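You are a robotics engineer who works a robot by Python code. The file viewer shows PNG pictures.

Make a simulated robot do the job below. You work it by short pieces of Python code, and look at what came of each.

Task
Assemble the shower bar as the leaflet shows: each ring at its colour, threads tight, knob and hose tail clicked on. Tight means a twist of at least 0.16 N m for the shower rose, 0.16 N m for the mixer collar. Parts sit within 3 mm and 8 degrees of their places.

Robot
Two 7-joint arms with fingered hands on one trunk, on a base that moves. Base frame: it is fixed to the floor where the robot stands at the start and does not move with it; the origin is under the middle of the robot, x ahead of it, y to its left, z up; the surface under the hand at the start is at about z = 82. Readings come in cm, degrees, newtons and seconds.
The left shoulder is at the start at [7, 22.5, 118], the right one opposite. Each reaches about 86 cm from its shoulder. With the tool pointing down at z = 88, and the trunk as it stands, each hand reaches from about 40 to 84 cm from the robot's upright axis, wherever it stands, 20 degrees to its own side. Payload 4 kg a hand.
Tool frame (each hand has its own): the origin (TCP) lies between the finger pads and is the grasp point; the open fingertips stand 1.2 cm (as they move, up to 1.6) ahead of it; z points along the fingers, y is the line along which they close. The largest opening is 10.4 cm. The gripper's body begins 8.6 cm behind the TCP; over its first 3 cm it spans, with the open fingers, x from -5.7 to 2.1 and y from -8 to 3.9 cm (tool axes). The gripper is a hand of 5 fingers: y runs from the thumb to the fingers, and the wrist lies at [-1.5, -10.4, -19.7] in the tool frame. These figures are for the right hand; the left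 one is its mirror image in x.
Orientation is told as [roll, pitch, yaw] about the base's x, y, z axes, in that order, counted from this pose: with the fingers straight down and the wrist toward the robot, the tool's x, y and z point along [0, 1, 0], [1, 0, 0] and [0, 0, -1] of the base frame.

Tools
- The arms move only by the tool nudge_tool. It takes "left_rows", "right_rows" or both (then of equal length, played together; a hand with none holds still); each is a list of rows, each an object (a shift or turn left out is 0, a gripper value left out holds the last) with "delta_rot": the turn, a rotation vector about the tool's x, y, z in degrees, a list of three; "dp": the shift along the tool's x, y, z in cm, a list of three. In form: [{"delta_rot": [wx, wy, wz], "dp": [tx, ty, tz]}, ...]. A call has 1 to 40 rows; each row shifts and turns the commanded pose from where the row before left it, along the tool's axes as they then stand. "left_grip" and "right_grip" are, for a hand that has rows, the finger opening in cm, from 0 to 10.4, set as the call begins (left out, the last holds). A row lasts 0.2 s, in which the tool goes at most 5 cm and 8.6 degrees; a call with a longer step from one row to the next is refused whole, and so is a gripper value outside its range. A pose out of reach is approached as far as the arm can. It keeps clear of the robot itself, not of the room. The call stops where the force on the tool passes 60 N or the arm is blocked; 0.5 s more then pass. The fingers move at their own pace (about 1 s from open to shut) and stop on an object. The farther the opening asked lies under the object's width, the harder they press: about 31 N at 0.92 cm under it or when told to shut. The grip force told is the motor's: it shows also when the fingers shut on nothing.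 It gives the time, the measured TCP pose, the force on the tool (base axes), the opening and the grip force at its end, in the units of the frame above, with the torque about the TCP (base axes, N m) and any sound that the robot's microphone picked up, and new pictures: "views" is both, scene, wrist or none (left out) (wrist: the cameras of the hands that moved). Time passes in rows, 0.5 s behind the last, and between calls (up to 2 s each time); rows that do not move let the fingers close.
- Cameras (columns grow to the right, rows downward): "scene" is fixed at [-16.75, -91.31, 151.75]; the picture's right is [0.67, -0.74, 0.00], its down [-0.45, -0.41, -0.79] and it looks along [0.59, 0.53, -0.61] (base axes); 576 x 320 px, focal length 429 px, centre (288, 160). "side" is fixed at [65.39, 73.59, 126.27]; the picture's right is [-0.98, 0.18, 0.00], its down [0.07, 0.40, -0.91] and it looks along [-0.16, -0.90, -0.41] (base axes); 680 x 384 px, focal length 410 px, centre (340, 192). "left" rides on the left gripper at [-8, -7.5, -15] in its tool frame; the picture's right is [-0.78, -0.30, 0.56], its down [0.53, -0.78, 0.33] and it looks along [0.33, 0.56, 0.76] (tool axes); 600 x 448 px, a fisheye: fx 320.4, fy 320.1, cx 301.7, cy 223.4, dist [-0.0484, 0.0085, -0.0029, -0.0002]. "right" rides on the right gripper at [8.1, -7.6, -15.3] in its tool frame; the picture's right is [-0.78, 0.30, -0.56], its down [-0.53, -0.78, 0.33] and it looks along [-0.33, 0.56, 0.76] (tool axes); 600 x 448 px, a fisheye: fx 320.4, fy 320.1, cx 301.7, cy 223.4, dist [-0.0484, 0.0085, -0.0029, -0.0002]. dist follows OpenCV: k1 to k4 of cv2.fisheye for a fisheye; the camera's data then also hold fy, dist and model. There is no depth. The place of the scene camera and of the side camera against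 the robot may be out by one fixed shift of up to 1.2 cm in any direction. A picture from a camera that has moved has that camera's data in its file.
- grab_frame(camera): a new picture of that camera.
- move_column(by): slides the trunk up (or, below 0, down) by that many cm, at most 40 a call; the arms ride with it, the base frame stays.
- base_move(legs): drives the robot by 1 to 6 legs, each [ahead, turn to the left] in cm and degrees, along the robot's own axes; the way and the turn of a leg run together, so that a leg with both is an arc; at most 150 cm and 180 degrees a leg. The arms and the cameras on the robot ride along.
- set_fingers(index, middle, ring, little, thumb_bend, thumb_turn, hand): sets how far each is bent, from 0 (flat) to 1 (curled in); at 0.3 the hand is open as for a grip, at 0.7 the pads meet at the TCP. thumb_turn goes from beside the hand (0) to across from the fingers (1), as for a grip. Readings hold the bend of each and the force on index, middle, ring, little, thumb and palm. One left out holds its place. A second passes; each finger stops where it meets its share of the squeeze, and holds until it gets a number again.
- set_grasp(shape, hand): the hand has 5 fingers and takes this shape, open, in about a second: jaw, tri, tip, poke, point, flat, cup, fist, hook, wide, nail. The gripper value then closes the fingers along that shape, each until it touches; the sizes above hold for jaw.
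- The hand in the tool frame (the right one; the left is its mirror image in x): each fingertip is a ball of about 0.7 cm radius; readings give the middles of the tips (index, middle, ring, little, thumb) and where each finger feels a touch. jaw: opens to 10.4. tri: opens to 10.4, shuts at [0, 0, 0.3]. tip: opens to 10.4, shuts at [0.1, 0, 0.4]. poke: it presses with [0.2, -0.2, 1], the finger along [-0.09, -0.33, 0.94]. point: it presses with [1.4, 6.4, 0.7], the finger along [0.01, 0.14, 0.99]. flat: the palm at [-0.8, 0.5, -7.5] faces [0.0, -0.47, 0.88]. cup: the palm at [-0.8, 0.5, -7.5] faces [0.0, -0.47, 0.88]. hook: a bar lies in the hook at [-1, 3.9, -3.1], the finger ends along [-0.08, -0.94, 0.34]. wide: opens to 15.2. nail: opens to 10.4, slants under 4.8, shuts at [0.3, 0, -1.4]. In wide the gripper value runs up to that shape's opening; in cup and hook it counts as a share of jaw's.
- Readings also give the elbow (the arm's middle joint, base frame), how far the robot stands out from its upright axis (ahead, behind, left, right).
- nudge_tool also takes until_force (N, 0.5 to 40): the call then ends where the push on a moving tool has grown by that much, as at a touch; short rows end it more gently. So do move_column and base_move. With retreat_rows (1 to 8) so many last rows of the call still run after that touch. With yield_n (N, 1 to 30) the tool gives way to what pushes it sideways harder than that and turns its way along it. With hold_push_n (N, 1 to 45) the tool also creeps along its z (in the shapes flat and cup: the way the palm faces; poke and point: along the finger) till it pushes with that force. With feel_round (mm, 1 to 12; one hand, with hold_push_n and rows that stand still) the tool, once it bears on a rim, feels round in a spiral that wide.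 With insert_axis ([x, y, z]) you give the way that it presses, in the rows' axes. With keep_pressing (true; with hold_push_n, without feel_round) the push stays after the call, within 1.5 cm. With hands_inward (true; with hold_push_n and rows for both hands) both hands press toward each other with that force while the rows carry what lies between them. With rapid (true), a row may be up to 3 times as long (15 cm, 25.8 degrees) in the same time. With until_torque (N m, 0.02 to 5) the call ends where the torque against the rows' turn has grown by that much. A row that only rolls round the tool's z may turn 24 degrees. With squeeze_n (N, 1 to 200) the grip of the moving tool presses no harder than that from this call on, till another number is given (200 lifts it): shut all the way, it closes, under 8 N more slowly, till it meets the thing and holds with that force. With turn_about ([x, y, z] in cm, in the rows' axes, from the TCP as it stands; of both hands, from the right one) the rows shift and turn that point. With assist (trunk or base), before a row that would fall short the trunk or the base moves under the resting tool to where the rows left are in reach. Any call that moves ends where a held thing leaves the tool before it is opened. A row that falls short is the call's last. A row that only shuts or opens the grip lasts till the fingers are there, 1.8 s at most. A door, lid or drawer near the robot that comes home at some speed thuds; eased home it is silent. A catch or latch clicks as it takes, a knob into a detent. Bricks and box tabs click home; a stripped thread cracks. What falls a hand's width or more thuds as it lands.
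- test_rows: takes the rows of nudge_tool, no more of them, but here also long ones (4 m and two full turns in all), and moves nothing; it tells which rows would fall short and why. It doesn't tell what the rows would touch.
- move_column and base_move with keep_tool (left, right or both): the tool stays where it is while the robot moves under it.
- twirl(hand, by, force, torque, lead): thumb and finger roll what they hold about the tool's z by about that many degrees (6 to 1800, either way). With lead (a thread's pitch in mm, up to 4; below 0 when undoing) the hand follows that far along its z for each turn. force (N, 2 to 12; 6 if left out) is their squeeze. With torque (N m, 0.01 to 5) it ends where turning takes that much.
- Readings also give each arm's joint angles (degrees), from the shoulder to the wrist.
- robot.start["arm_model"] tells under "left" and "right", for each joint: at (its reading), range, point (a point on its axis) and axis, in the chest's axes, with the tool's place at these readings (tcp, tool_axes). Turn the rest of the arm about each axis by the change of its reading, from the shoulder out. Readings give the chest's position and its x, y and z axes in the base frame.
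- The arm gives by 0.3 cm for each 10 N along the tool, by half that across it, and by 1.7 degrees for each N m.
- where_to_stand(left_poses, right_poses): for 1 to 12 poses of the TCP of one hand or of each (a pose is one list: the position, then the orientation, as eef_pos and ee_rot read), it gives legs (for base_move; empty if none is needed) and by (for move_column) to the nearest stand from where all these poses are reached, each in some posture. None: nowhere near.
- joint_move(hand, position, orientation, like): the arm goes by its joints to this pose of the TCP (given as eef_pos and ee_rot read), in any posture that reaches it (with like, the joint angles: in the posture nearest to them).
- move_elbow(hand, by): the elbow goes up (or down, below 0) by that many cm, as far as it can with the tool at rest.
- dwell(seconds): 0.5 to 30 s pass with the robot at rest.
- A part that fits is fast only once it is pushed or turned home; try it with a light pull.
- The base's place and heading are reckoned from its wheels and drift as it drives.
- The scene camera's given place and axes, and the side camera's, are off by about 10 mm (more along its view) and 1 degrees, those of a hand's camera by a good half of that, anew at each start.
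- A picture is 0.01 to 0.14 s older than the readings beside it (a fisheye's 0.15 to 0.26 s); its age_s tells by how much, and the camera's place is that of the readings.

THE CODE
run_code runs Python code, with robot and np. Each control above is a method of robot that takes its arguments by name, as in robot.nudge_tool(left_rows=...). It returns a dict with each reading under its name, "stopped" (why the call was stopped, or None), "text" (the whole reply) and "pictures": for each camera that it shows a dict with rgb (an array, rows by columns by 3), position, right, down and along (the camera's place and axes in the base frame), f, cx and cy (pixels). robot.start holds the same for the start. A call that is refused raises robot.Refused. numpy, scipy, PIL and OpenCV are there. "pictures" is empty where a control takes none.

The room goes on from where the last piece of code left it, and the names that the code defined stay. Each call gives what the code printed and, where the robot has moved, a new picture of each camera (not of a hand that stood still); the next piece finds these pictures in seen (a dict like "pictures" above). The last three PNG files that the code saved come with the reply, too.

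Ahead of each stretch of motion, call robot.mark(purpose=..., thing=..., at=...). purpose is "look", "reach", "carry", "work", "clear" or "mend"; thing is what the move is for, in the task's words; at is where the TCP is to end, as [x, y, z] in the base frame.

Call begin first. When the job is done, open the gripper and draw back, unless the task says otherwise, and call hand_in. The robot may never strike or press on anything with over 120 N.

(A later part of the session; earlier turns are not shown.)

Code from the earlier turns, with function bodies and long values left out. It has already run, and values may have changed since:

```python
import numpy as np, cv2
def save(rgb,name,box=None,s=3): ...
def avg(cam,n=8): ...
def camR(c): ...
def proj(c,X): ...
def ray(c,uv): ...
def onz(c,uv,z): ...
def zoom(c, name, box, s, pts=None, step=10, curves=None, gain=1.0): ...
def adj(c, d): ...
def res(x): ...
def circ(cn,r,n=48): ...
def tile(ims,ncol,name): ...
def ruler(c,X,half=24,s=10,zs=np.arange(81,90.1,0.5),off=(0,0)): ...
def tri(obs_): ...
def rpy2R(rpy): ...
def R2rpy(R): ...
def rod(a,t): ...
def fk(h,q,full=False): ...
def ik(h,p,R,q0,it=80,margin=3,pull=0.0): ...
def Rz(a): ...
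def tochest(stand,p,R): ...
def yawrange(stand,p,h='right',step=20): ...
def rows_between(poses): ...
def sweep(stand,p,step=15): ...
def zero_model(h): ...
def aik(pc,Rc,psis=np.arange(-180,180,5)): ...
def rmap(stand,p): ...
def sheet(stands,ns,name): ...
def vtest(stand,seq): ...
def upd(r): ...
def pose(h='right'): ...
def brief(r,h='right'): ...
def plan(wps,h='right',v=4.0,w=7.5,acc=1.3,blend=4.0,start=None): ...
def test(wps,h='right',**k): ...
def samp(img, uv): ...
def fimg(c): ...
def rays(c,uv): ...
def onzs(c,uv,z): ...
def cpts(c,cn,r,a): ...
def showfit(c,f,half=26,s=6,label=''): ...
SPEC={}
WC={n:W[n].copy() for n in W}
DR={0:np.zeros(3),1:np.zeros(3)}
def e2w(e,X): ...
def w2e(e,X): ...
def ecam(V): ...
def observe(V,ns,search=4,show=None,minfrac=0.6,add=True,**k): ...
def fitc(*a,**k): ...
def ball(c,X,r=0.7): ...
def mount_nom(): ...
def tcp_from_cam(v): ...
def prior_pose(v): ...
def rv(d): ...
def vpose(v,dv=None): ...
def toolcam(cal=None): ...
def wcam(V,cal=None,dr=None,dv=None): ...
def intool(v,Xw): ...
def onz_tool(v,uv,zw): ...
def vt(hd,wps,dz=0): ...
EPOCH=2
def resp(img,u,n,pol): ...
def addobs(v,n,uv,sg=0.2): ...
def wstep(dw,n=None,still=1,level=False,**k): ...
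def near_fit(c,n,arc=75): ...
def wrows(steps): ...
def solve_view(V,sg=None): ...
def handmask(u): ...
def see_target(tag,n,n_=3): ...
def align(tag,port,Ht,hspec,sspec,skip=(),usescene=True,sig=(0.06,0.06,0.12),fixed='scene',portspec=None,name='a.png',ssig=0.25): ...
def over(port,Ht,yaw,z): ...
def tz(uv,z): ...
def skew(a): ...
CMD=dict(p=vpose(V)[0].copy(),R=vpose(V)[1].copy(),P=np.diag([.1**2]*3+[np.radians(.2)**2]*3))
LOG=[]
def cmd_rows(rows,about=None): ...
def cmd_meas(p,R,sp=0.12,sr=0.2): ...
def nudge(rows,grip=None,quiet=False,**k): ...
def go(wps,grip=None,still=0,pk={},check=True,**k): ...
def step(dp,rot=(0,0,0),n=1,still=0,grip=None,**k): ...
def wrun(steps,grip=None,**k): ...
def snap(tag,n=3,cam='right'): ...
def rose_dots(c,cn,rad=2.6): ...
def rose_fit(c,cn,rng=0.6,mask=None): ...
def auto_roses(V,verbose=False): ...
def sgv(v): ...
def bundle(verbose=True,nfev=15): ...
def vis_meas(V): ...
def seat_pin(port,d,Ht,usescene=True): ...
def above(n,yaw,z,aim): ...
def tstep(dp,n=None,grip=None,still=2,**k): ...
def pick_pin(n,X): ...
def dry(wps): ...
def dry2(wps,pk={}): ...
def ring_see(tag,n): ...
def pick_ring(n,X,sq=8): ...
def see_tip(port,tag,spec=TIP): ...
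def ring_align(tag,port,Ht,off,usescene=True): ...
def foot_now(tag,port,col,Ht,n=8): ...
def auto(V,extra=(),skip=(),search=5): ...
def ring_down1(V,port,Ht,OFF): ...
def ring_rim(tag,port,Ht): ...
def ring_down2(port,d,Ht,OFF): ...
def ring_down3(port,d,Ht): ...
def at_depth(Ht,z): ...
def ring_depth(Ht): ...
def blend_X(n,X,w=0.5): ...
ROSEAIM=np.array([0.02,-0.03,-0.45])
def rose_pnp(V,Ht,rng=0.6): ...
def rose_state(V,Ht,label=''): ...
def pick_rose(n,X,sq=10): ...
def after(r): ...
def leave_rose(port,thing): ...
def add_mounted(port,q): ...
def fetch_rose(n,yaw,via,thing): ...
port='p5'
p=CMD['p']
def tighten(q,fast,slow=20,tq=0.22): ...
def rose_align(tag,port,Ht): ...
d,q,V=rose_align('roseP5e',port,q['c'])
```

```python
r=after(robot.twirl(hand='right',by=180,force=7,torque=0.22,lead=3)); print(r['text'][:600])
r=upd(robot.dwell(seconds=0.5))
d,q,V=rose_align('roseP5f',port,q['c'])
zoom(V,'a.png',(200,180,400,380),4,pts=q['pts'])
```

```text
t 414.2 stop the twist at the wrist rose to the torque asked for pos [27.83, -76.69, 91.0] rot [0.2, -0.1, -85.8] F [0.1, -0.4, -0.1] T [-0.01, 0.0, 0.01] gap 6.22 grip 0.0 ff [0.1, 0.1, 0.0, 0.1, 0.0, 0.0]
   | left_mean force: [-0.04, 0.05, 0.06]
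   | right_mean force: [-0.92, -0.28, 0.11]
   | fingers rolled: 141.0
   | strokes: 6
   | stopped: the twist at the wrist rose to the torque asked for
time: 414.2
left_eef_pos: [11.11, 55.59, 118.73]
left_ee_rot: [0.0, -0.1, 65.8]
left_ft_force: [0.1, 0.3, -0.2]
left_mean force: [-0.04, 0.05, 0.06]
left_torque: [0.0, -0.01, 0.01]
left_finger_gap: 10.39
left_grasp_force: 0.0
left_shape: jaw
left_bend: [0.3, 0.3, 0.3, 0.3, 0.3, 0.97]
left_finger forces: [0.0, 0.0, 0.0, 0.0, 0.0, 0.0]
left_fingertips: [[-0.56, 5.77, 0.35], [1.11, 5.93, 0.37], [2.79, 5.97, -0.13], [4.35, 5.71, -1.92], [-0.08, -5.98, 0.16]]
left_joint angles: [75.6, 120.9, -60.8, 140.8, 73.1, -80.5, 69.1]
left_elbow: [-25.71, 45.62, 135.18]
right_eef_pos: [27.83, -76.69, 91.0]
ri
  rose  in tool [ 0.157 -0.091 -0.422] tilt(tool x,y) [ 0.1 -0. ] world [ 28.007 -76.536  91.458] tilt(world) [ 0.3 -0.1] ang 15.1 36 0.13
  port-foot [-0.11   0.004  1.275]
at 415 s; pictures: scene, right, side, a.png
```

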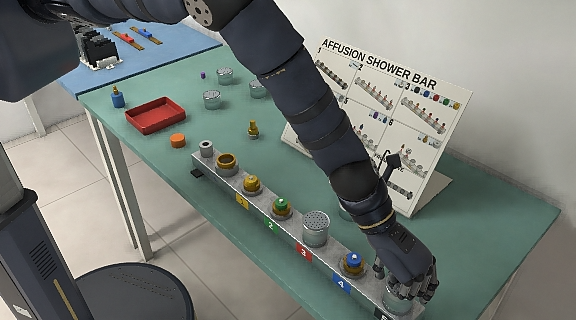

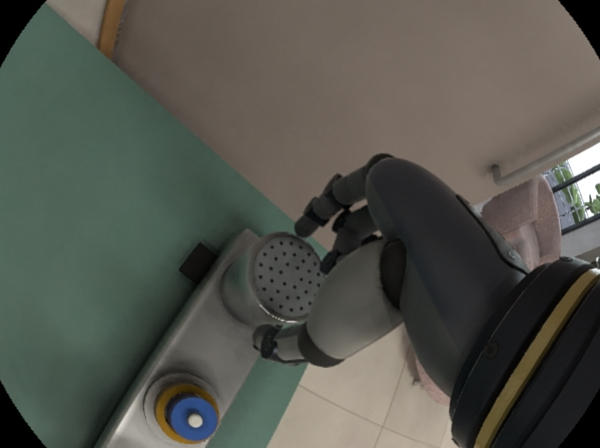

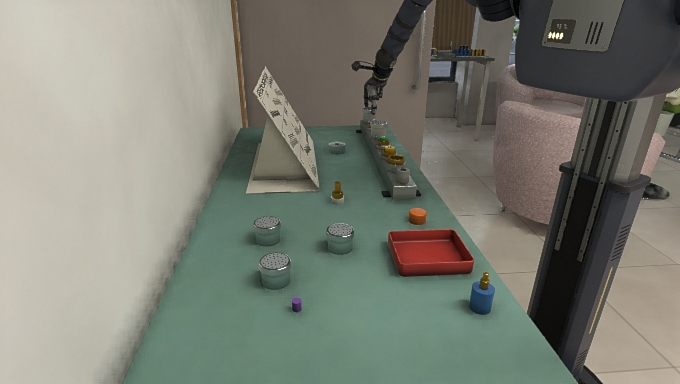

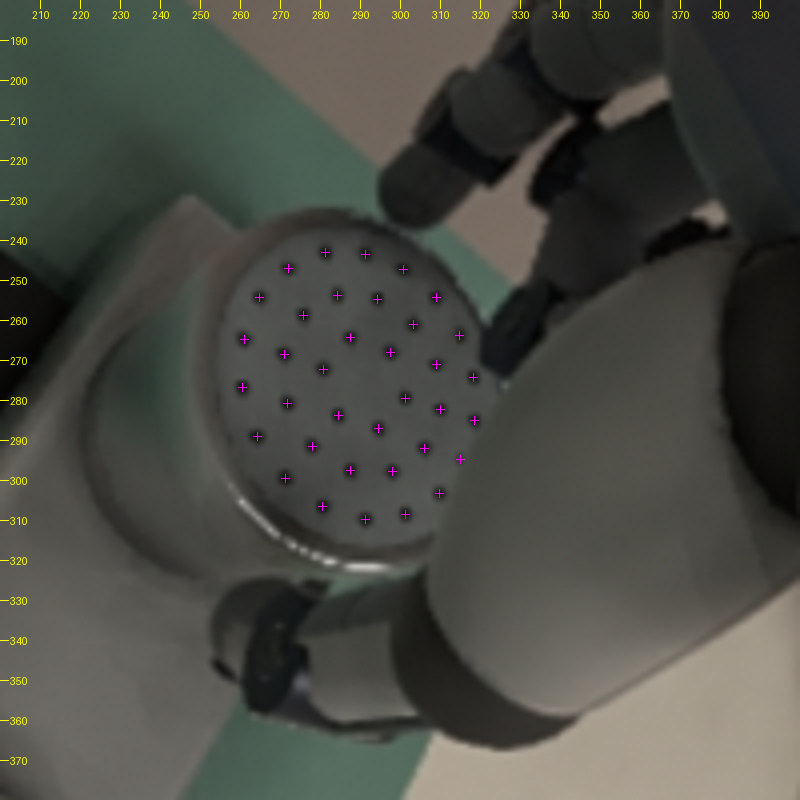

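```python
add_mounted('p5',q); SPEC.pop('p5',None)
p=CMD['p']
for yaw in (15,22,30):
    T=above('RC',yaw,89.3,ROSEAIM); print(yaw,dry2([(np.r_[p[:2],95.8],None),([44,-30,95.8],-18),([T[0],T[1],94.5],yaw),(T,yaw),(T-[0,0,3.3],yaw)],dict(blend=4,v=4.5,w=8)))
```

```text
15 (25, 'ok')
22 (25, 'ok')
30 (25, 'ok')
at 415 s; pictures: scene, side
```

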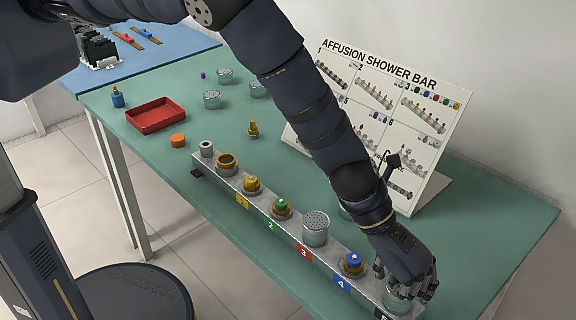

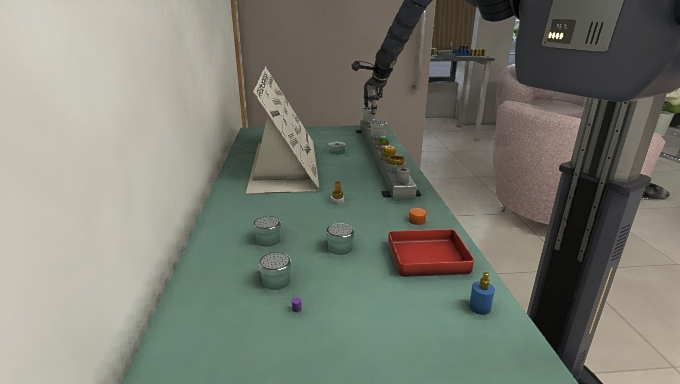

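```python
def fetch_rose(n,yaw,via,thing):
    T=above(n,yaw,89.3,ROSEAIM); p=CMD['p']
    robot.mark(purpose='reach',thing=thing,at=[float(T[0]),float(T[1]),86.1])
    r=go([(np.r_[p[:2],95.8],None)]+via+[([T[0],T[1],94.5],yaw),(T,yaw)],grip=6.7,pk=dict(blend=4,v=4.5,w=8),still=2); print(r['right_joint angles'])
    V=snap('hov'+n); o=auto(V); solve_view(V); X=intool(V,onz(wcam(V),o[n]['uv'],WC[n][2])); print(X.round(3)); e=vis_meas(V)
    assert np.abs((X-ROSEAIM)[:2]).max()<0.45
    return pick_rose(n,blend_X(n,X))
V,q=fetch_rose('RC',17,[([44,-30,95.8],-18)],'shower rose for port 4')
```

```text
t 420.2 stop None pos [53.2, 3.25, 89.31] rot [0.2, 0.2, 17.2] F [0.5, 0.8, -0.1] T [-0.02, -0.04, 0.0] gap 6.53 grip 0.0 ff [0.1, 0.0, 0.1, 0.0, 0.1, 0.0]
   | left_mean force: [-0.1, 0.37, 0.44]
   | right_mean force: [0.13, -0.02, -0.16]
   | right joints allow a turn about the tool's z of: [110.0, -50.0]
   cmd [53.23  3.29 89.32] [ 0.1  0.1 17.2] reading-cmd [-0.34 -0.02  0.01  0.13  0.25  0.2 ]
[62.2, 44.1, -96.1, 109.7, 23.1, -67.5, 87.7]
  dv [-0.03 -0.03 -0.   -0.02  0.01  0.03] res 0.4 ['purple', 'RA', 'RC']
[-0.03   0.351  2.794]
t 421.5 stop None pos [53.78, 3.26, 86.11] rot [0.2, 0.2, 17.2] F [0.2, 0.4, 0.2] T [0.03, 0.01, 0.0] gap 6.53 grip 0.1 ff [0.1, 0.0, 0.0, 0.1, 0.0, 0.0]
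   | left_mean force: [0.62, -0.33, 0.23]
   | right_mean force: [0.04, 0.18, -0.36]
   | right joints allow a turn about the tool's z of: [120.0, -60.0]
   cmd [53.61  3.29 86.08] [ 0.2  0.2 17.2] reading-cmd [ 0.23 -0.04  0.04  0.05  0.06  0.01]
  dv [-0.02 -0.    0.06  0.01 -0.04  0.01] res 0.6 ['purple', 'RA', 'RC']
  rose  in tool [ 0.064 -0.096 -0.289] tilt(tool x,y) [-0.2  0.2] world [53.445  3.408 86.489] tilt(world) [-0.   0.1] ang 46.9 36 0.25
t 423.0 stop None pos [53.8, 3.24, 86.15] rot [0.2, 0.1, 17.1] F [-0.2, -0.2, -0.1] T [-0.03, 0.06, -0.01] gap 4.83 grip 10.1 ff [9.5, 0.0, 0.0, 0.1, 9.7, 0.0]
   | left_mean force: [-0.01, -0.12, -0.18]
   | right_mean force: [-0.13, -0.09, 0.0]
   | right_touch: [[-0.04, 2.65, 0.39], -, -, -, [0.04, -2.81, 0.37]]
   | right joints allow a turn about the tool's z of: [120.0, -60.0]
[[-0.08, 3.03, 0.5], [-0.9, -0.27, -5.37], [-2.48, -0.68, -6.07], [-3.63, -0.77, -6.58], [0.03, -3.28, 0.28]]
  rose  in tool [ 0.105 -0.133 -0.302] tilt(tool x,y) [-0.3 -0.3] world [53.398  3.436 86.502] tilt(world) [-0.4 -0.1] ang 46.7 34 0.11
at 423 s; pictures: scene, right, side, a.png
```

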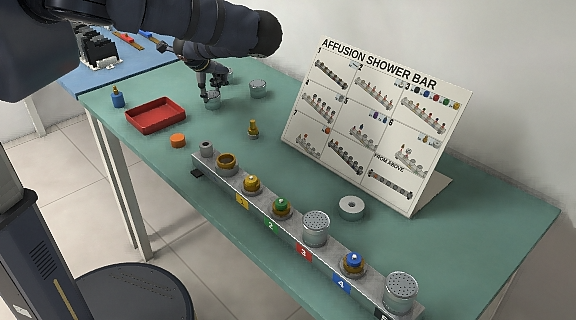

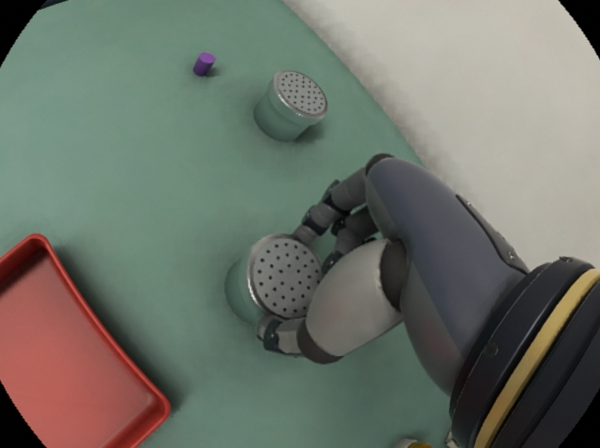

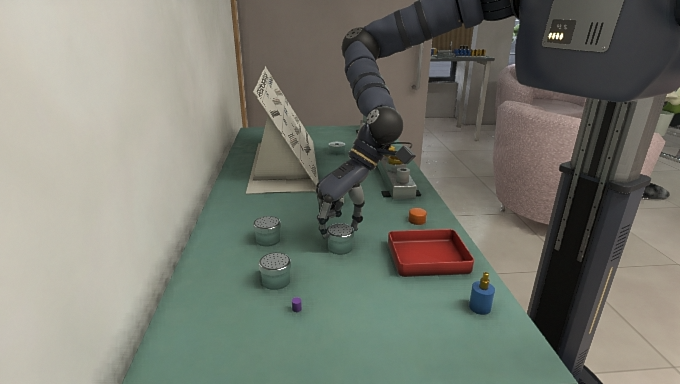

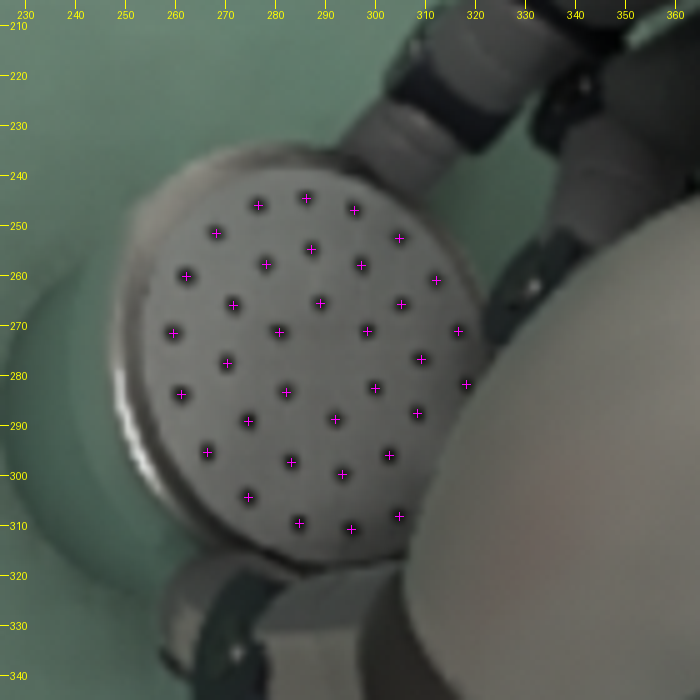

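```python
port='p4'; yaw=-45; p=CMD['p']
T=over(port,q['c'],yaw,92.8)
robot.mark(purpose='carry',thing='shower rose for port 4',at=[float(T[0]),float(T[1]),91.8])
r=go([(p+[0,0,8],None),([44,-32,97.2],-18),([T[0],T[1],97.4],yaw),(T,yaw)],pk=dict(blend=3,v=3.8),still=2)
print(r['right_joint angles'])
d,q,V=rose_align('roseP4',port,q['c'])
zoom(V,'a.png',(200,180,400,380),4,pts=q['pts'])
```

```text
t 428.8 stop None pos [28.94, -66.85, 92.99] rot [0.1, -0.2, -44.7] F [0.0, 0.1, -1.2] T [-0.02, 0.01, -0.05] gap 4.69 grip 9.7 ff [9.0, 0.1, 0.1, 0.0, 9.2, 0.0]
   | left_mean force: [0.1, -0.04, 0.03]
   | right_mean force: [0.1, -0.3, -1.13]
   | right_touch: [[0.11, 2.64, 0.5], -, -, -, [0.05, -2.84, 0.41]]
   | right joints allow a turn about the tool's z of: [180.0, -360.0]
   cmd [ 28.91 -66.88  92.88] [ -0.   -0.1 -44.9] reading-cmd [ 0.09  0.02  0.19 -0.07 -0.21  0.3 ]
[67.4, 132.0, -127.4, 95.7, 16.2, -8.8, 103.3]
  dv [-0.04  0.07  0.01  0.01 -0.01  0.03] res 0.2 ['collar', 'M3']
  rose  in tool [ 0.151 -0.118 -0.202] tilt(tool x,y) [-0.1  0.2] world [ 28.861 -66.492  93.162] tilt(world) [ 0.1 -0.4] ang 44.3 35 0.15
  port-foot [-0.038 -0.081 -0.428]
at 429 s; pictures: scene, right, side, a.png
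```

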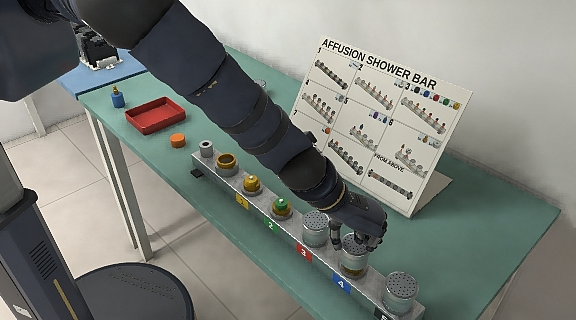

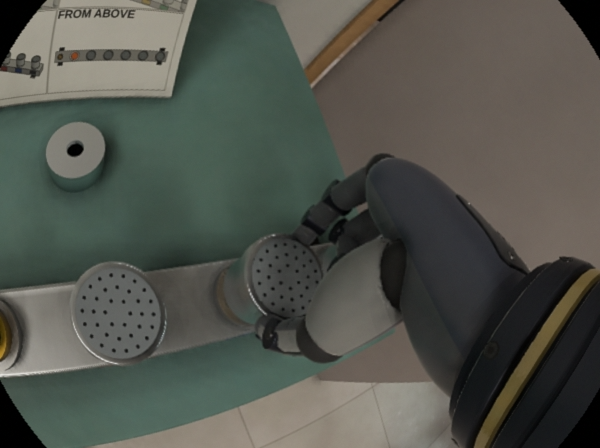

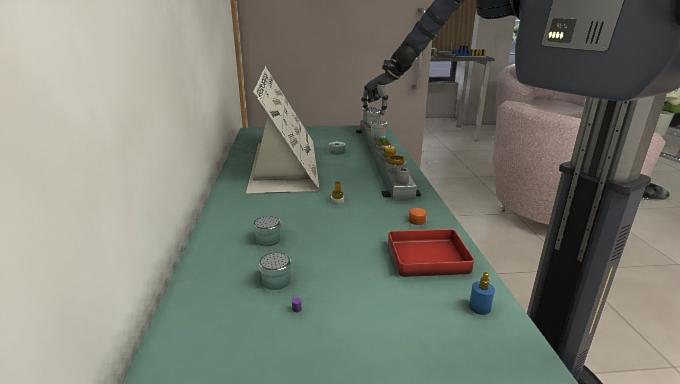

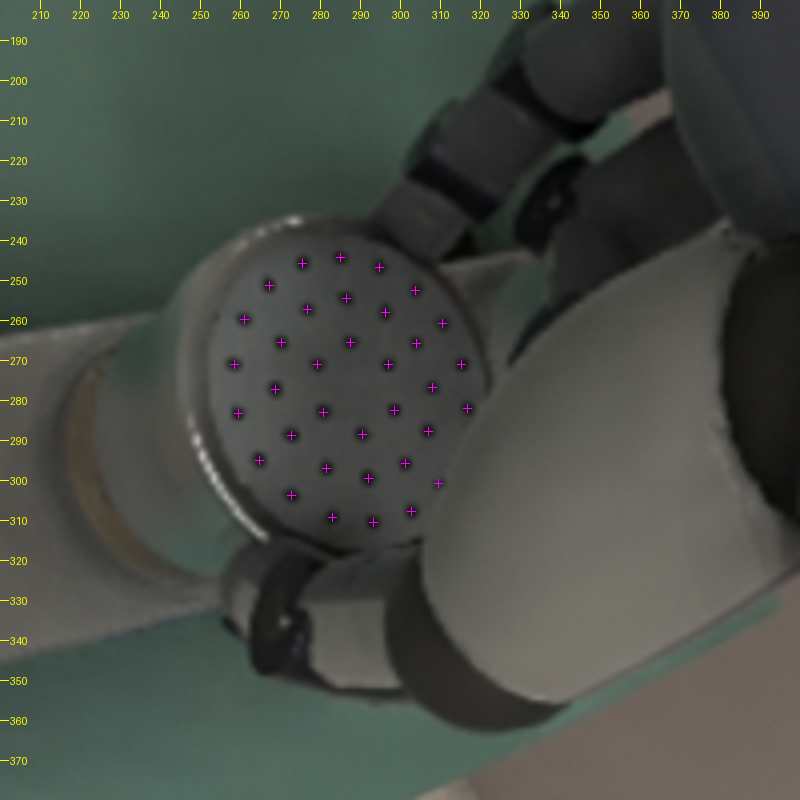

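```python
r=wrun([[d[0]*.8,d[1]*.8,-0.15]]+[[0,0,-0.1]]*14,until_force=3.0)
r=upd(robot.dwell(seconds=0.5)); brief(r)
d,q,V=rose_align('roseP4c',port,q['c'])
```

```text
t 431.5 stop stopped in row 11 (right hand): the force on the tool changed by as much as was asked; the commanded pose now lies on the row's line, as far along as the tool got pos [28.88, -66.9, 91.92] rot [0.1, -0.2, -44.7] F [0.0, 1.0, -2.2] T [0.0, 0.02, 0.0] gap 4.65 grip 9.8 ff [9.0, 0.0, 0.1, 0.0, 9.6, 0.0]
   | right_touch: [[0.02, 2.53, 0.51], -, -, -, [0.03, -2.83, 0.44]]
   | right joints allow a turn about the tool's z of: [170.0, -360.0]
   | stopped in row 11 (right hand): the force on the tool changed by as much as was asked; the commanded pose now lies on the row's line, as far along as the tool got
   cmd [ 28.87 -66.92  91.92] [ -0.   -0.1 -44.9] reading-cmd [ 0.03  0.02  0.    0.01 -0.18  0.27]
t 432.0 stop None pos [28.88, -66.9, 91.92] rot [0.1, -0.2, -44.7] F [0.1, 0.9, -2.0] T [0.03, 0.0, -0.03] gap 4.65 grip 9.8 ff [8.8, 0.1, 0.0, 0.0, 9.6, 0.2]
   | left_mean force: [0.29, -0.07, 0.24]
   | right_mean force: [0.05, 0.56, -2.85]
   | right_touch: [[-0.01, 2.63, 0.45], -, -, -, [-0.01, -2.77, 0.42]]
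  dv [-0.04  0.06  0.    0.   -0.01  0.01] res 0.1 ['collar', 'M3']
  rose  in tool [ 0.143 -0.1   -0.171] tilt(tool x,y) [ 0.6 -0. ] world [ 28.849 -66.605  92.108] tilt(world) [0.5 0.3] ang 45.1 36 0.16
  port-foot [-0.052 -0.019  0.625]
at 432 s; pictures: scene, right, side
```

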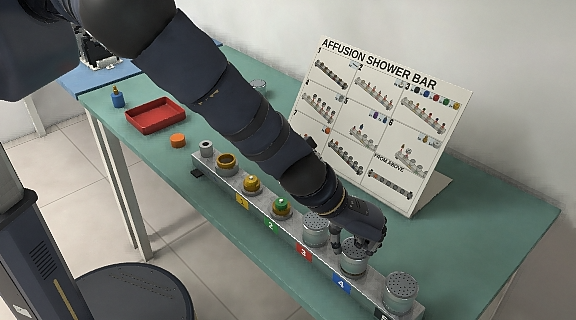

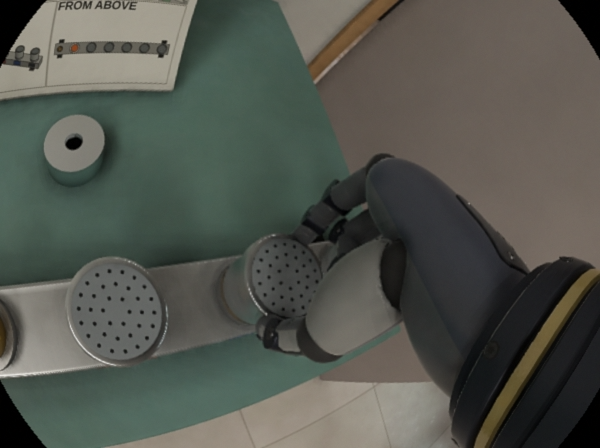

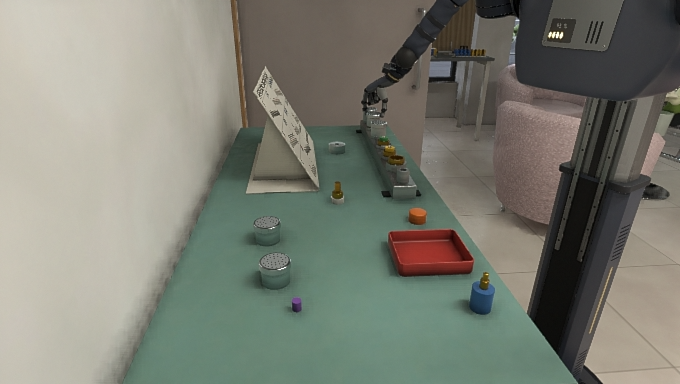

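```python
p=CMD['p']; robot.mark(purpose='work',thing='shower rose on port 4',at=[float(p[0]),float(p[1]),91.2])
r=after(robot.twirl(hand='right',by=1000,force=7,torque=0.22,lead=3))
d,q,V=rose_align('roseP4d',port,q['c'])
zoom(V,'a.png',(200,180,400,380),4,pts=q['pts'])
```

```text
t 495.1 stop the twist at the wrist rose to the torque asked for pos [29.12, -66.88, 91.14] rot [-0.3, -0.4, -71.5] F [-0.1, 0.0, -0.1] T [0.02, 0.01, 0.0] gap 6.06 grip 0.0 ff [0.0, 0.0, 0.0, 0.0, 0.1, 0.0]
   | left_mean force: [0.1, 0.1, -0.04]
   | right_mean force: [-0.56, -0.29, 0.23]
   | fingers rolled: 871.0
   | strokes: 26
   | stopped: the twist at the wrist rose to the torque asked for
  dv [-0.09  0.03  0.01  0.   -0.    0.02] res 0.1 ['M3']
  rose  in tool [-0.056 -0.184 -0.358] tilt(tool x,y) [ 0.5 -0.1] world [ 28.872 -66.612  91.521] tilt(world) [ 0.4 -0.1] ang 45.0 33 0.1
  port-foot [-0.066  0.021  1.213]
at 495 s; pictures: scene, right, side, a.png
```

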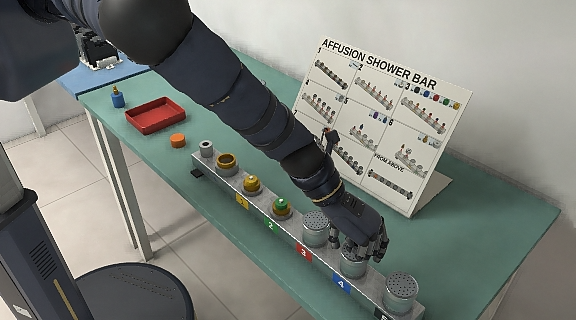

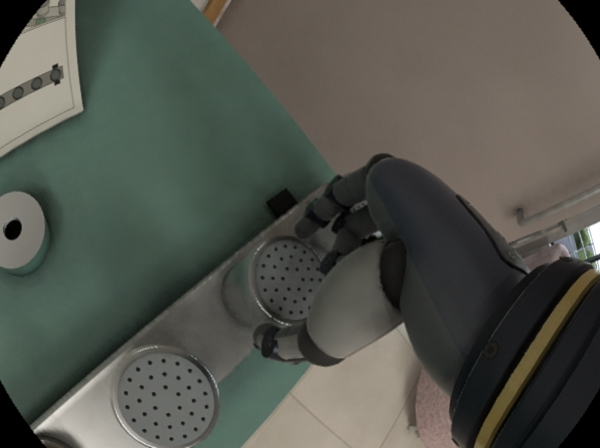

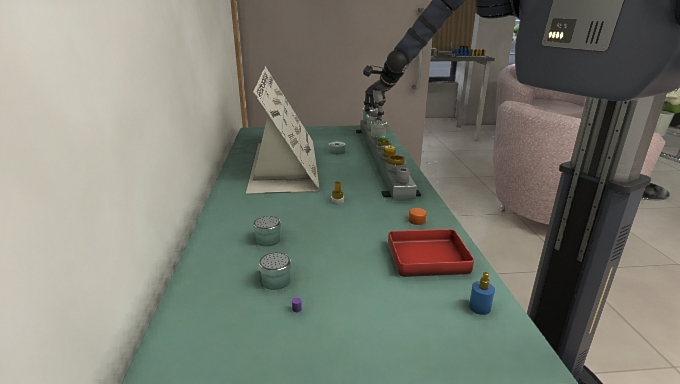

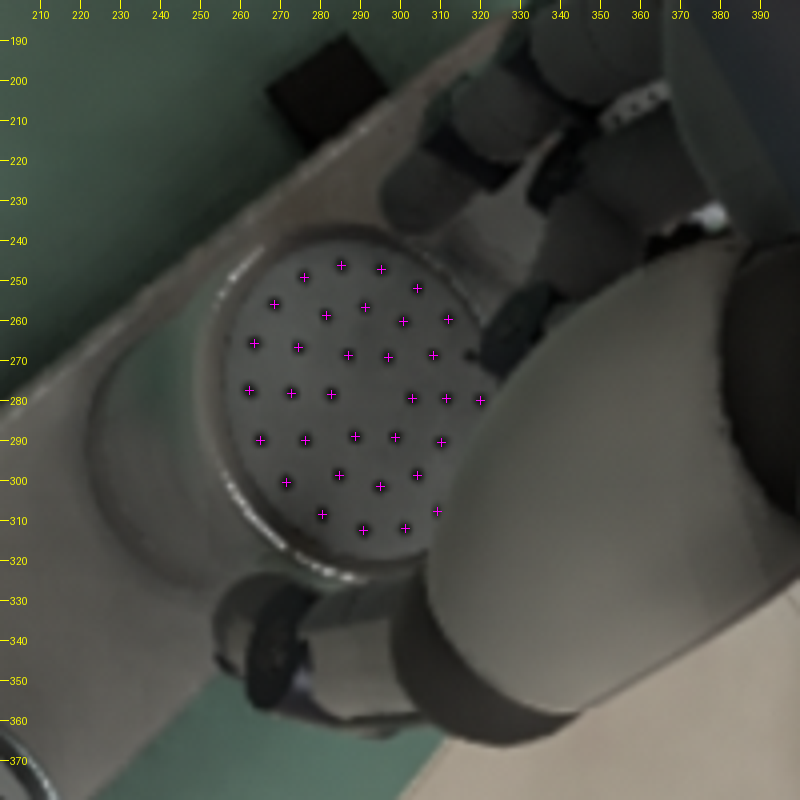

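```python
add_mounted('p4',q); SPEC.pop('p4',None)
p=CMD['p']; via=[([44,-30,95.8],-18),([52,-11,95.8],0)]
for yaw in (0,8,15):
    T=above('RB',yaw,89.3,ROSEAIM); print(yaw,dry2([(np.r_[p[:2],95.8],None)]+via+[([T[0],T[1],94.5],yaw),(T,yaw),(T-[0,0,3.3],yaw)],dict(blend=4,v=4.5,w=8)))
V,q=fetch_rose('RB',8,via,'shower rose for port 2')
```

```text
0 (24, 'ok')
8 (24, 'ok')
15 (24, 'ok')
t 500.3 stop None pos [67.85, -2.13, 89.35] rot [0.2, -0.2, 7.7] F [0.5, 0.1, 0.7] T [-0.01, 0.02, -0.01] gap 6.59 grip 0.1 ff [0.0, 0.0, 0.0, 0.1, 0.0, 0.0]
   | left_mean force: [-0.15, 0.18, 0.06]
   | right_mean force: [0.27, 0.08, 0.01]
   | right joints allow a turn about the tool's z of: [110.0, -30.0]
   cmd [67.9  -2.2  89.39] [ 0.1 -0.1  8. ] reading-cmd [-0.06  0.1   0.05  0.23 -0.17 -0.3 ]
[73.5, 43.2, -103.7, 84.7, 37.8, -50.8, 81.6]
  dv [-0.04 -0.04 -0.05  0.    0.   -0.03] res 0.2 ['RA', 'RB']
[0.014 0.065 2.827]
t 501.6 stop None pos [67.87, -2.38, 86.11] rot [0.2, -0.2, 7.7] F [-0.3, -0.3, 0.5] T [-0.03, -0.02, -0.01] gap 6.59 grip 0.1 ff [0.1, 0.0, 0.0, 0.0, 0.0, 0.0]
   | left_mean force: [0.05, 0.54, 0.01]
   | right_mean force: [0.09, -0.03, -0.27]
   | right joints allow a turn about the tool's z of: [100.0, -30.0]
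   cmd [67.94 -2.26 86.1 ] [ 0.1 -0.1  8. ] reading-cmd [-0.07 -0.16  0.03  0.16 -0.12 -0.29]
  dv [-0.05  0.02 -0.01  0.01  0.   -0.01] res 0.1 ['RA', 'RB']
  rose  in tool [ 0.091  0.072 -0.434] tilt(tool x,y) [-0.2 -0.2] world [67.824 -2.074 86.499] tilt(world) [-0.1  0. ] ang 8.6 35 0.21
t 503.1 stop None pos [67.92, -2.38, 86.13] rot [0.2, -0.2, 7.7] F [0.0, -0.1, -0.1] T [0.01, 0.02, -0.01] gap 4.85 grip 10.3 ff [10.1, 0.1, 0.0, 0.1, 9.8, 0.1]
   | left_mean force: [0.02, 0.07, 0.21]
   | right_mean force: [0.08, -0.38, 0.03]
   | right_touch: [[0.09, 2.62, 0.41], -, -, -, [0.05, -2.8, 0.37]]
   | right joints allow a turn about the tool's z of: [100.0, -30.0]
[[0.11, 2.98, 0.41], [-0.87, -0.4, -5.2], [-2.42, -0.67, -6.05], [-3.66, -0.78, -6.64], [0.0, -3.19, 0.29]]
  rose  in tool [ 0.137 -0.072 -0.41 ] tilt(tool x,y) [-0.2 -0.2] world [67.675 -2.047 86.475] tilt(world) [0. 0.] ang 8.8 35 0.31
at 503 s; pictures: scene, right, side, a.png
```

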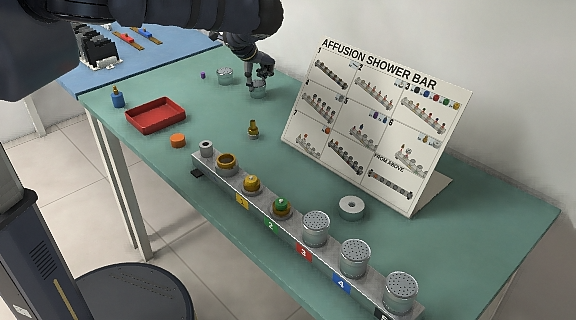

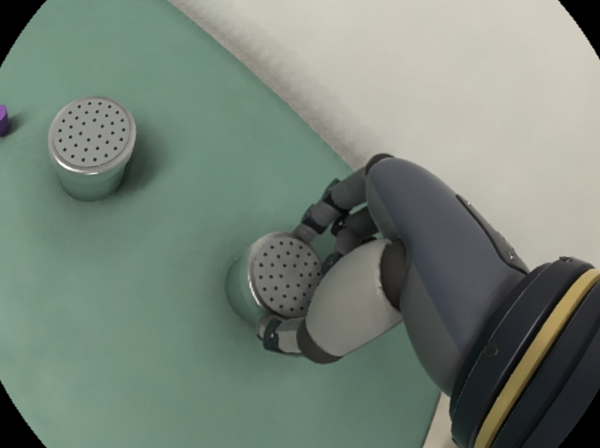

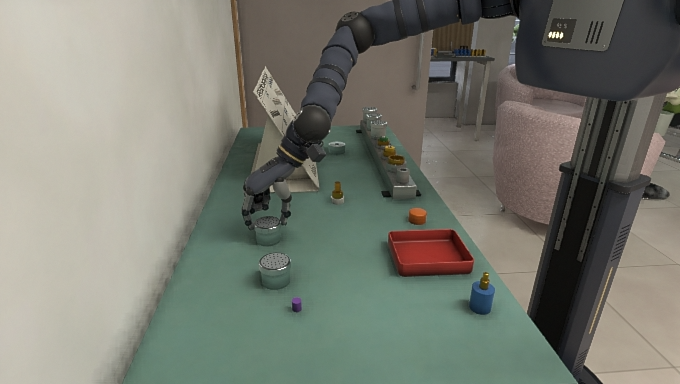

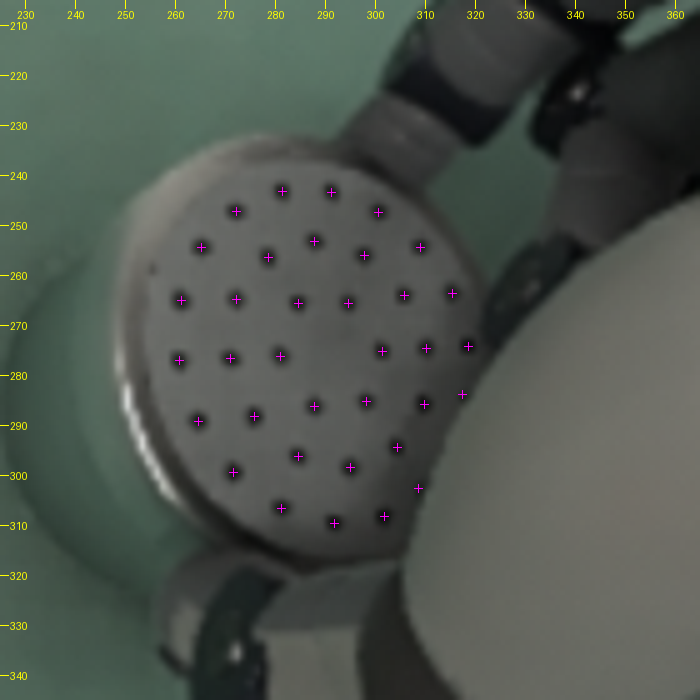

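```python
port='p2'; p=CMD['p']
for yaw in (-25,-32,-38,-45):
    T=over(port,q['c'],yaw,92.7); T2=T.copy();T2[2]=91.0
    wps=[(p+[0,0,8],None),([52,-11,95.5],0),([43,-32,96],-18),([T[0],T[1],96.2],yaw),(T,yaw)]
    print(yaw,dry2(wps,dict(blend=3,v=3.8)),[dry(wps+[(T2,yaw),(T2,yaw+dy)]) for dy in (30,-30,-50)])
```

```text
Traceback (most recent call last):
  File "code114", line 5, in <module>
    print(yaw,dry2(wps,dict(blend=3,v=3.8)),[dry(wps+[(T2,yaw),(T2,yaw+dy)]) for dy in (30,-30,-50)])
                                             ~~~^^^^^^^^^^^^^^^^^^^^^^^^^^^^
  File "code58", line 4, in dry
    t=robot.test_rows(right_rows=rows_between(poses))['text'].split('\nright fingertips')[0]
                                 ~~~~~~~~~~~~^^^^^^^
  File "code9", line 5, in rows_between
    rows.append(dict(dp=[float(v) for v in Ra.T@(np.asarray(p1)-p0)],delta_rot=[float(v) for v in np.degrees(Rot.from_matrix(Ra.T@Rb).as_rotvec())]))
                                                                                                             ~~~~~~~~~~~~~~~^^^^^^^^^
numpy.linalg.LinAlgError: SVD did not converge
at 503 s; pictures: scene, side
```

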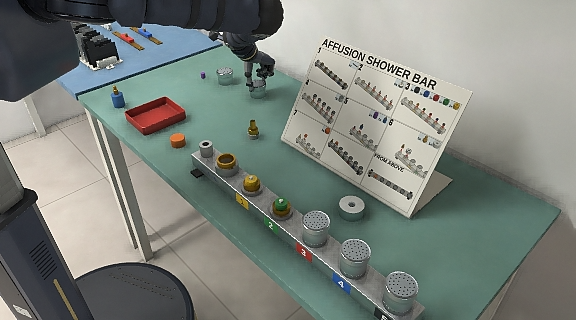

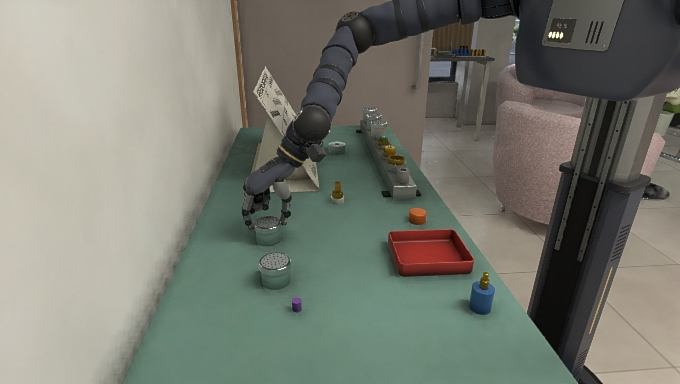

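```python
port='p2'; p=CMD['p']
for yaw in (-25,-32,-38,-45):
    T=over(port,q['c'],yaw,92.7); T2=T.copy();T2[2]=91.0
    wps=[(p+[0,0,8],8),([52,-11,95.5],0),([43,-32,96],-18),([T[0],T[1],96.2],yaw),(T,yaw)]
    print(yaw,dry2(wps,dict(blend=3,v=3.8)),[dry(wps+[(T2,yaw),(T2,yaw+dy)]) for dy in (30,-30,-50)])
```

```text
-25 (22, 'ok') ['ok', 'ok', 'ok']
-32 (22, 'ok') ['ok', 'ok', 'ok']
-38 (22, 'ok') ['ok', 'ok', 'ok']
-45 (22, 'ok') ['ok', 'ok', 'ok']
at 503 s; pictures: scene, side
```

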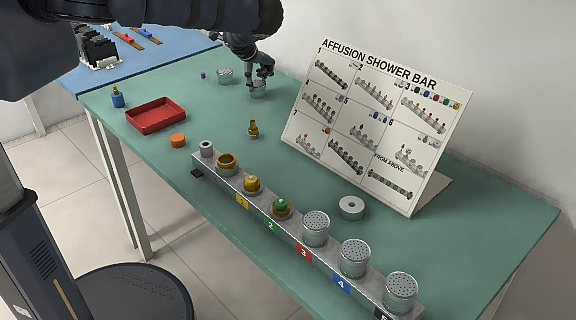

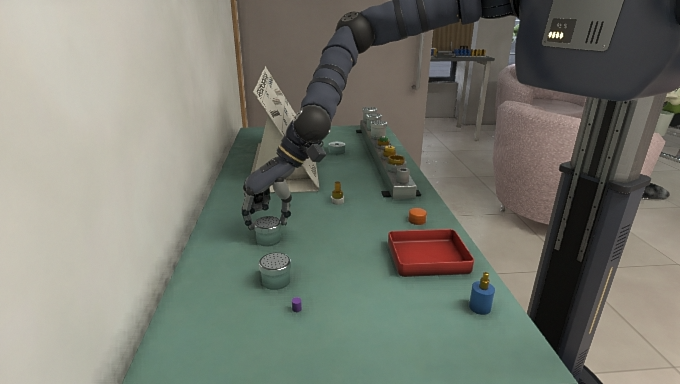

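```python
yaw=-35; T=over(port,q['c'],yaw,92.7)
robot.mark(purpose='carry',thing='shower rose for port 2',at=[float(T[0]),float(T[1]),91.7])
r=go([(p+[0,0,8],8),([52,-11,95.5],0),([43,-32,96],-18),([T[0],T[1],96.4],yaw),(T,yaw)],pk=dict(blend=3,v=3.8),still=2)
print(r['right_joint angles'])
d,q,V=rose_align('roseP2',port,q['c'])
```

```text
t 508.1 stop None pos [30.79, -46.83, 92.72] rot [0.0, -0.3, -34.8] F [-0.7, 0.7, -0.6] T [0.0, -0.02, 0.0] gap 4.71 grip 9.9 ff [8.9, 0.1, 0.0, 0.0, 8.9, 0.0]
   | left_mean force: [-0.08, 0.03, -0.3]
   | right_mean force: [-0.16, 0.03, -1.02]
   | right_touch: [[-0.03, 2.68, 0.52], -, -, -, [-0.13, -2.58, 0.32]]
   | right joints allow a turn about the tool's z of: [110.0, -320.0]
   cmd [ 30.68 -46.97  92.7 ] [ -0.   -0.1 -35. ] reading-cmd [ 0.13  0.15  0.02 -0.17 -0.25  0.2 ]
[70.5, 134.7, -131.5, 130.5, -3.2, -37.0, 110.5]
  dv [ 0.09  0.04  0.06 -0.01 -0.03 -0.02] res 0.4 ['collar', 'p1']
  rose  in tool [ 0.061 -0.035 -0.294] tilt(tool x,y) [-0.7 -0.2] world [ 30.791 -46.708  93.091] tilt(world) [-0.4 -0.6] ang 26.9 35 0.18
  port-foot [-0.096  0.032 -0.355]
at 508 s; pictures: scene, right, side
```

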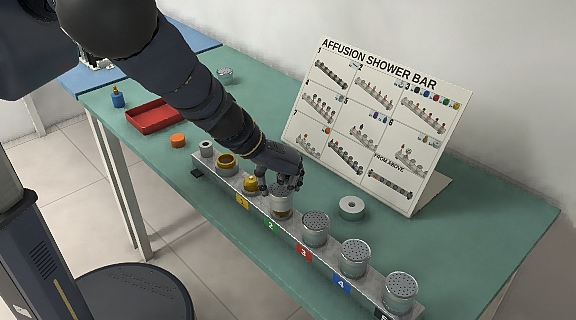

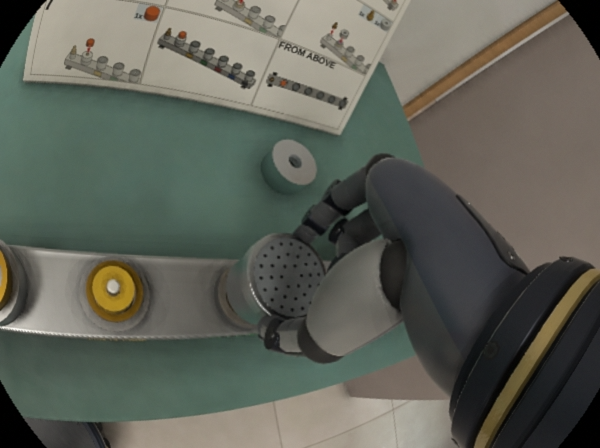

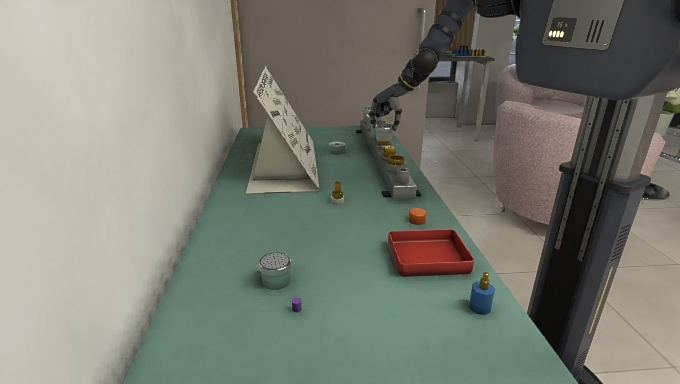

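```python
r=wrun([[d[0]*.9,d[1]*.9,-0.1]]+[[0,0,-0.1]]*14,until_force=3.0)
r=upd(robot.dwell(seconds=0.5)); brief(r)
d,q,V=rose_align('roseP2c',port,q['c'])
```

```text
t 511.3 stop stopped in row 13 (right hand): the force on the tool changed by as much as was asked; the commanded pose now lies on the row's line, as far along as the tool got pos [30.66, -46.99, 91.72] rot [0.0, -0.3, -34.7] F [1.7, 1.1, -0.3] T [0.01, -0.04, 0.01] gap 4.73 grip 10.8 ff [9.7, 0.0, 0.1, 0.1, 8.8, 0.1]
   | right_touch: [[0.08, 2.78, 0.53], -, -, -, [-0.04, -2.71, 0.38]]
   | right joints allow a turn about the tool's z of: [120.0, -320.0]
   | stopped in row 13 (right hand): the force on the tool changed by as much as was asked; the commanded pose now lies on the row's line, as far along as the tool got
   cmd [ 30.63 -46.94  91.72] [ -0.   -0.1 -34.9] reading-cmd [ 0.04 -0.06  0.   -0.12 -0.2   0.27]
t 511.8 stop None pos [30.66, -47.0, 91.72] rot [0.0, -0.3, -34.8] F [1.7, 2.0, 0.7] T [0.01, 0.0, -0.03] gap 4.73 grip 10.3 ff [9.8, 0.0, 0.0, 0.0, 8.9, 0.1]
   | left_mean force: [0.31, 0.01, 0.17]
   | right_mean force: [2.12, 1.16, 0.3]
   | right_touch: [[-0.08, 2.72, 0.52], -, -, -, [0.01, -2.74, 0.39]]
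  dv [ 0.04  0.02  0.03 -0.01 -0.01 -0.05] res 0.4 ['collar', 'p1']
  rose  in tool [ 0.113 -0.025 -0.303] tilt(tool x,y) [ 0.3 -0.1] world [ 30.668 -46.746  92.094] tilt(world) [0.3 0.2] ang 26.8 35 0.14
  port-foot [-0.029  0.013  0.642]
at 512 s; pictures: scene, right, side
```

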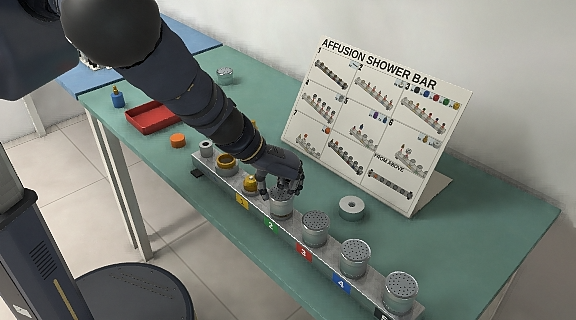

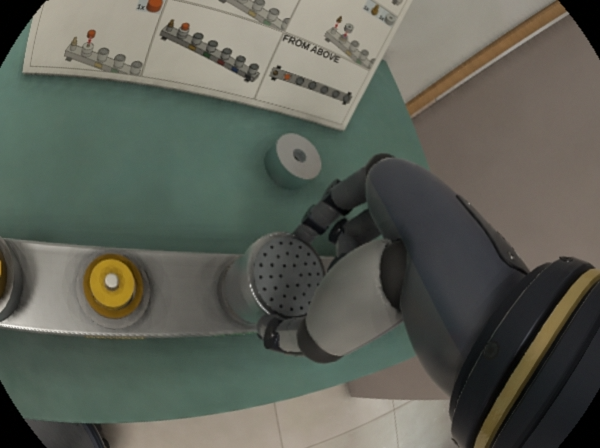

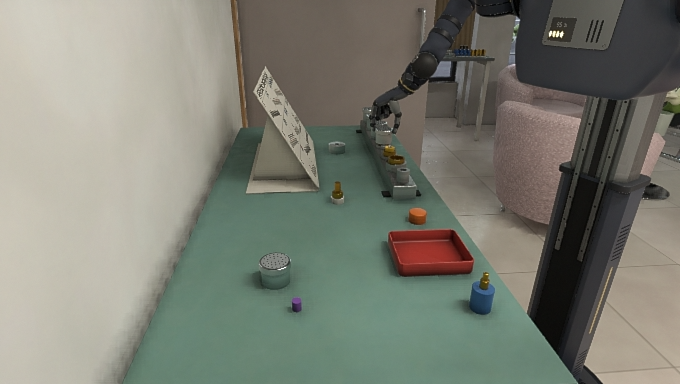

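```python
p=CMD['p']; robot.mark(purpose='work',thing='shower rose on port 2',at=[float(p[0]),float(p[1]),91.1])
r=after(robot.twirl(hand='right',by=1000,force=7,torque=0.22,lead=3))
d,q,V=rose_align('roseP2d',port,q['c'])
```

```text
t 575.6 stop the twist at the wrist rose to the torque asked for pos [30.3, -47.11, 90.95] rot [-0.3, -0.2, -69.6] F [-0.2, -0.1, -0.7] T [-0.02, 0.0, 0.0] gap 6.37 grip 0.0 ff [0.1, 0.1, 0.1, 0.0, 0.0, 0.0]
   | left_mean force: [0.32, -0.03, 0.13]
   | right_mean force: [-0.44, -0.32, 0.41]
   | fingers rolled: 872.0
   | strokes: 26
   | stopped: the twist at the wrist rose to the torque asked for
  dv [-0.02 -0.03  0.03 -0.02  0.   -0.  ] res 0.1 ['p1', 'M4']
  rose  in tool [ 0.451 -0.13  -0.53 ] tilt(tool x,y) [ 0.4 -0.1] world [ 30.654 -46.733  91.526] tilt(world) [ 0.2 -0.1] ang 26.6 36 0.09
  port-foot [-0.002  0.021  1.21 ]
at 576 s; pictures: scene, right, side
```

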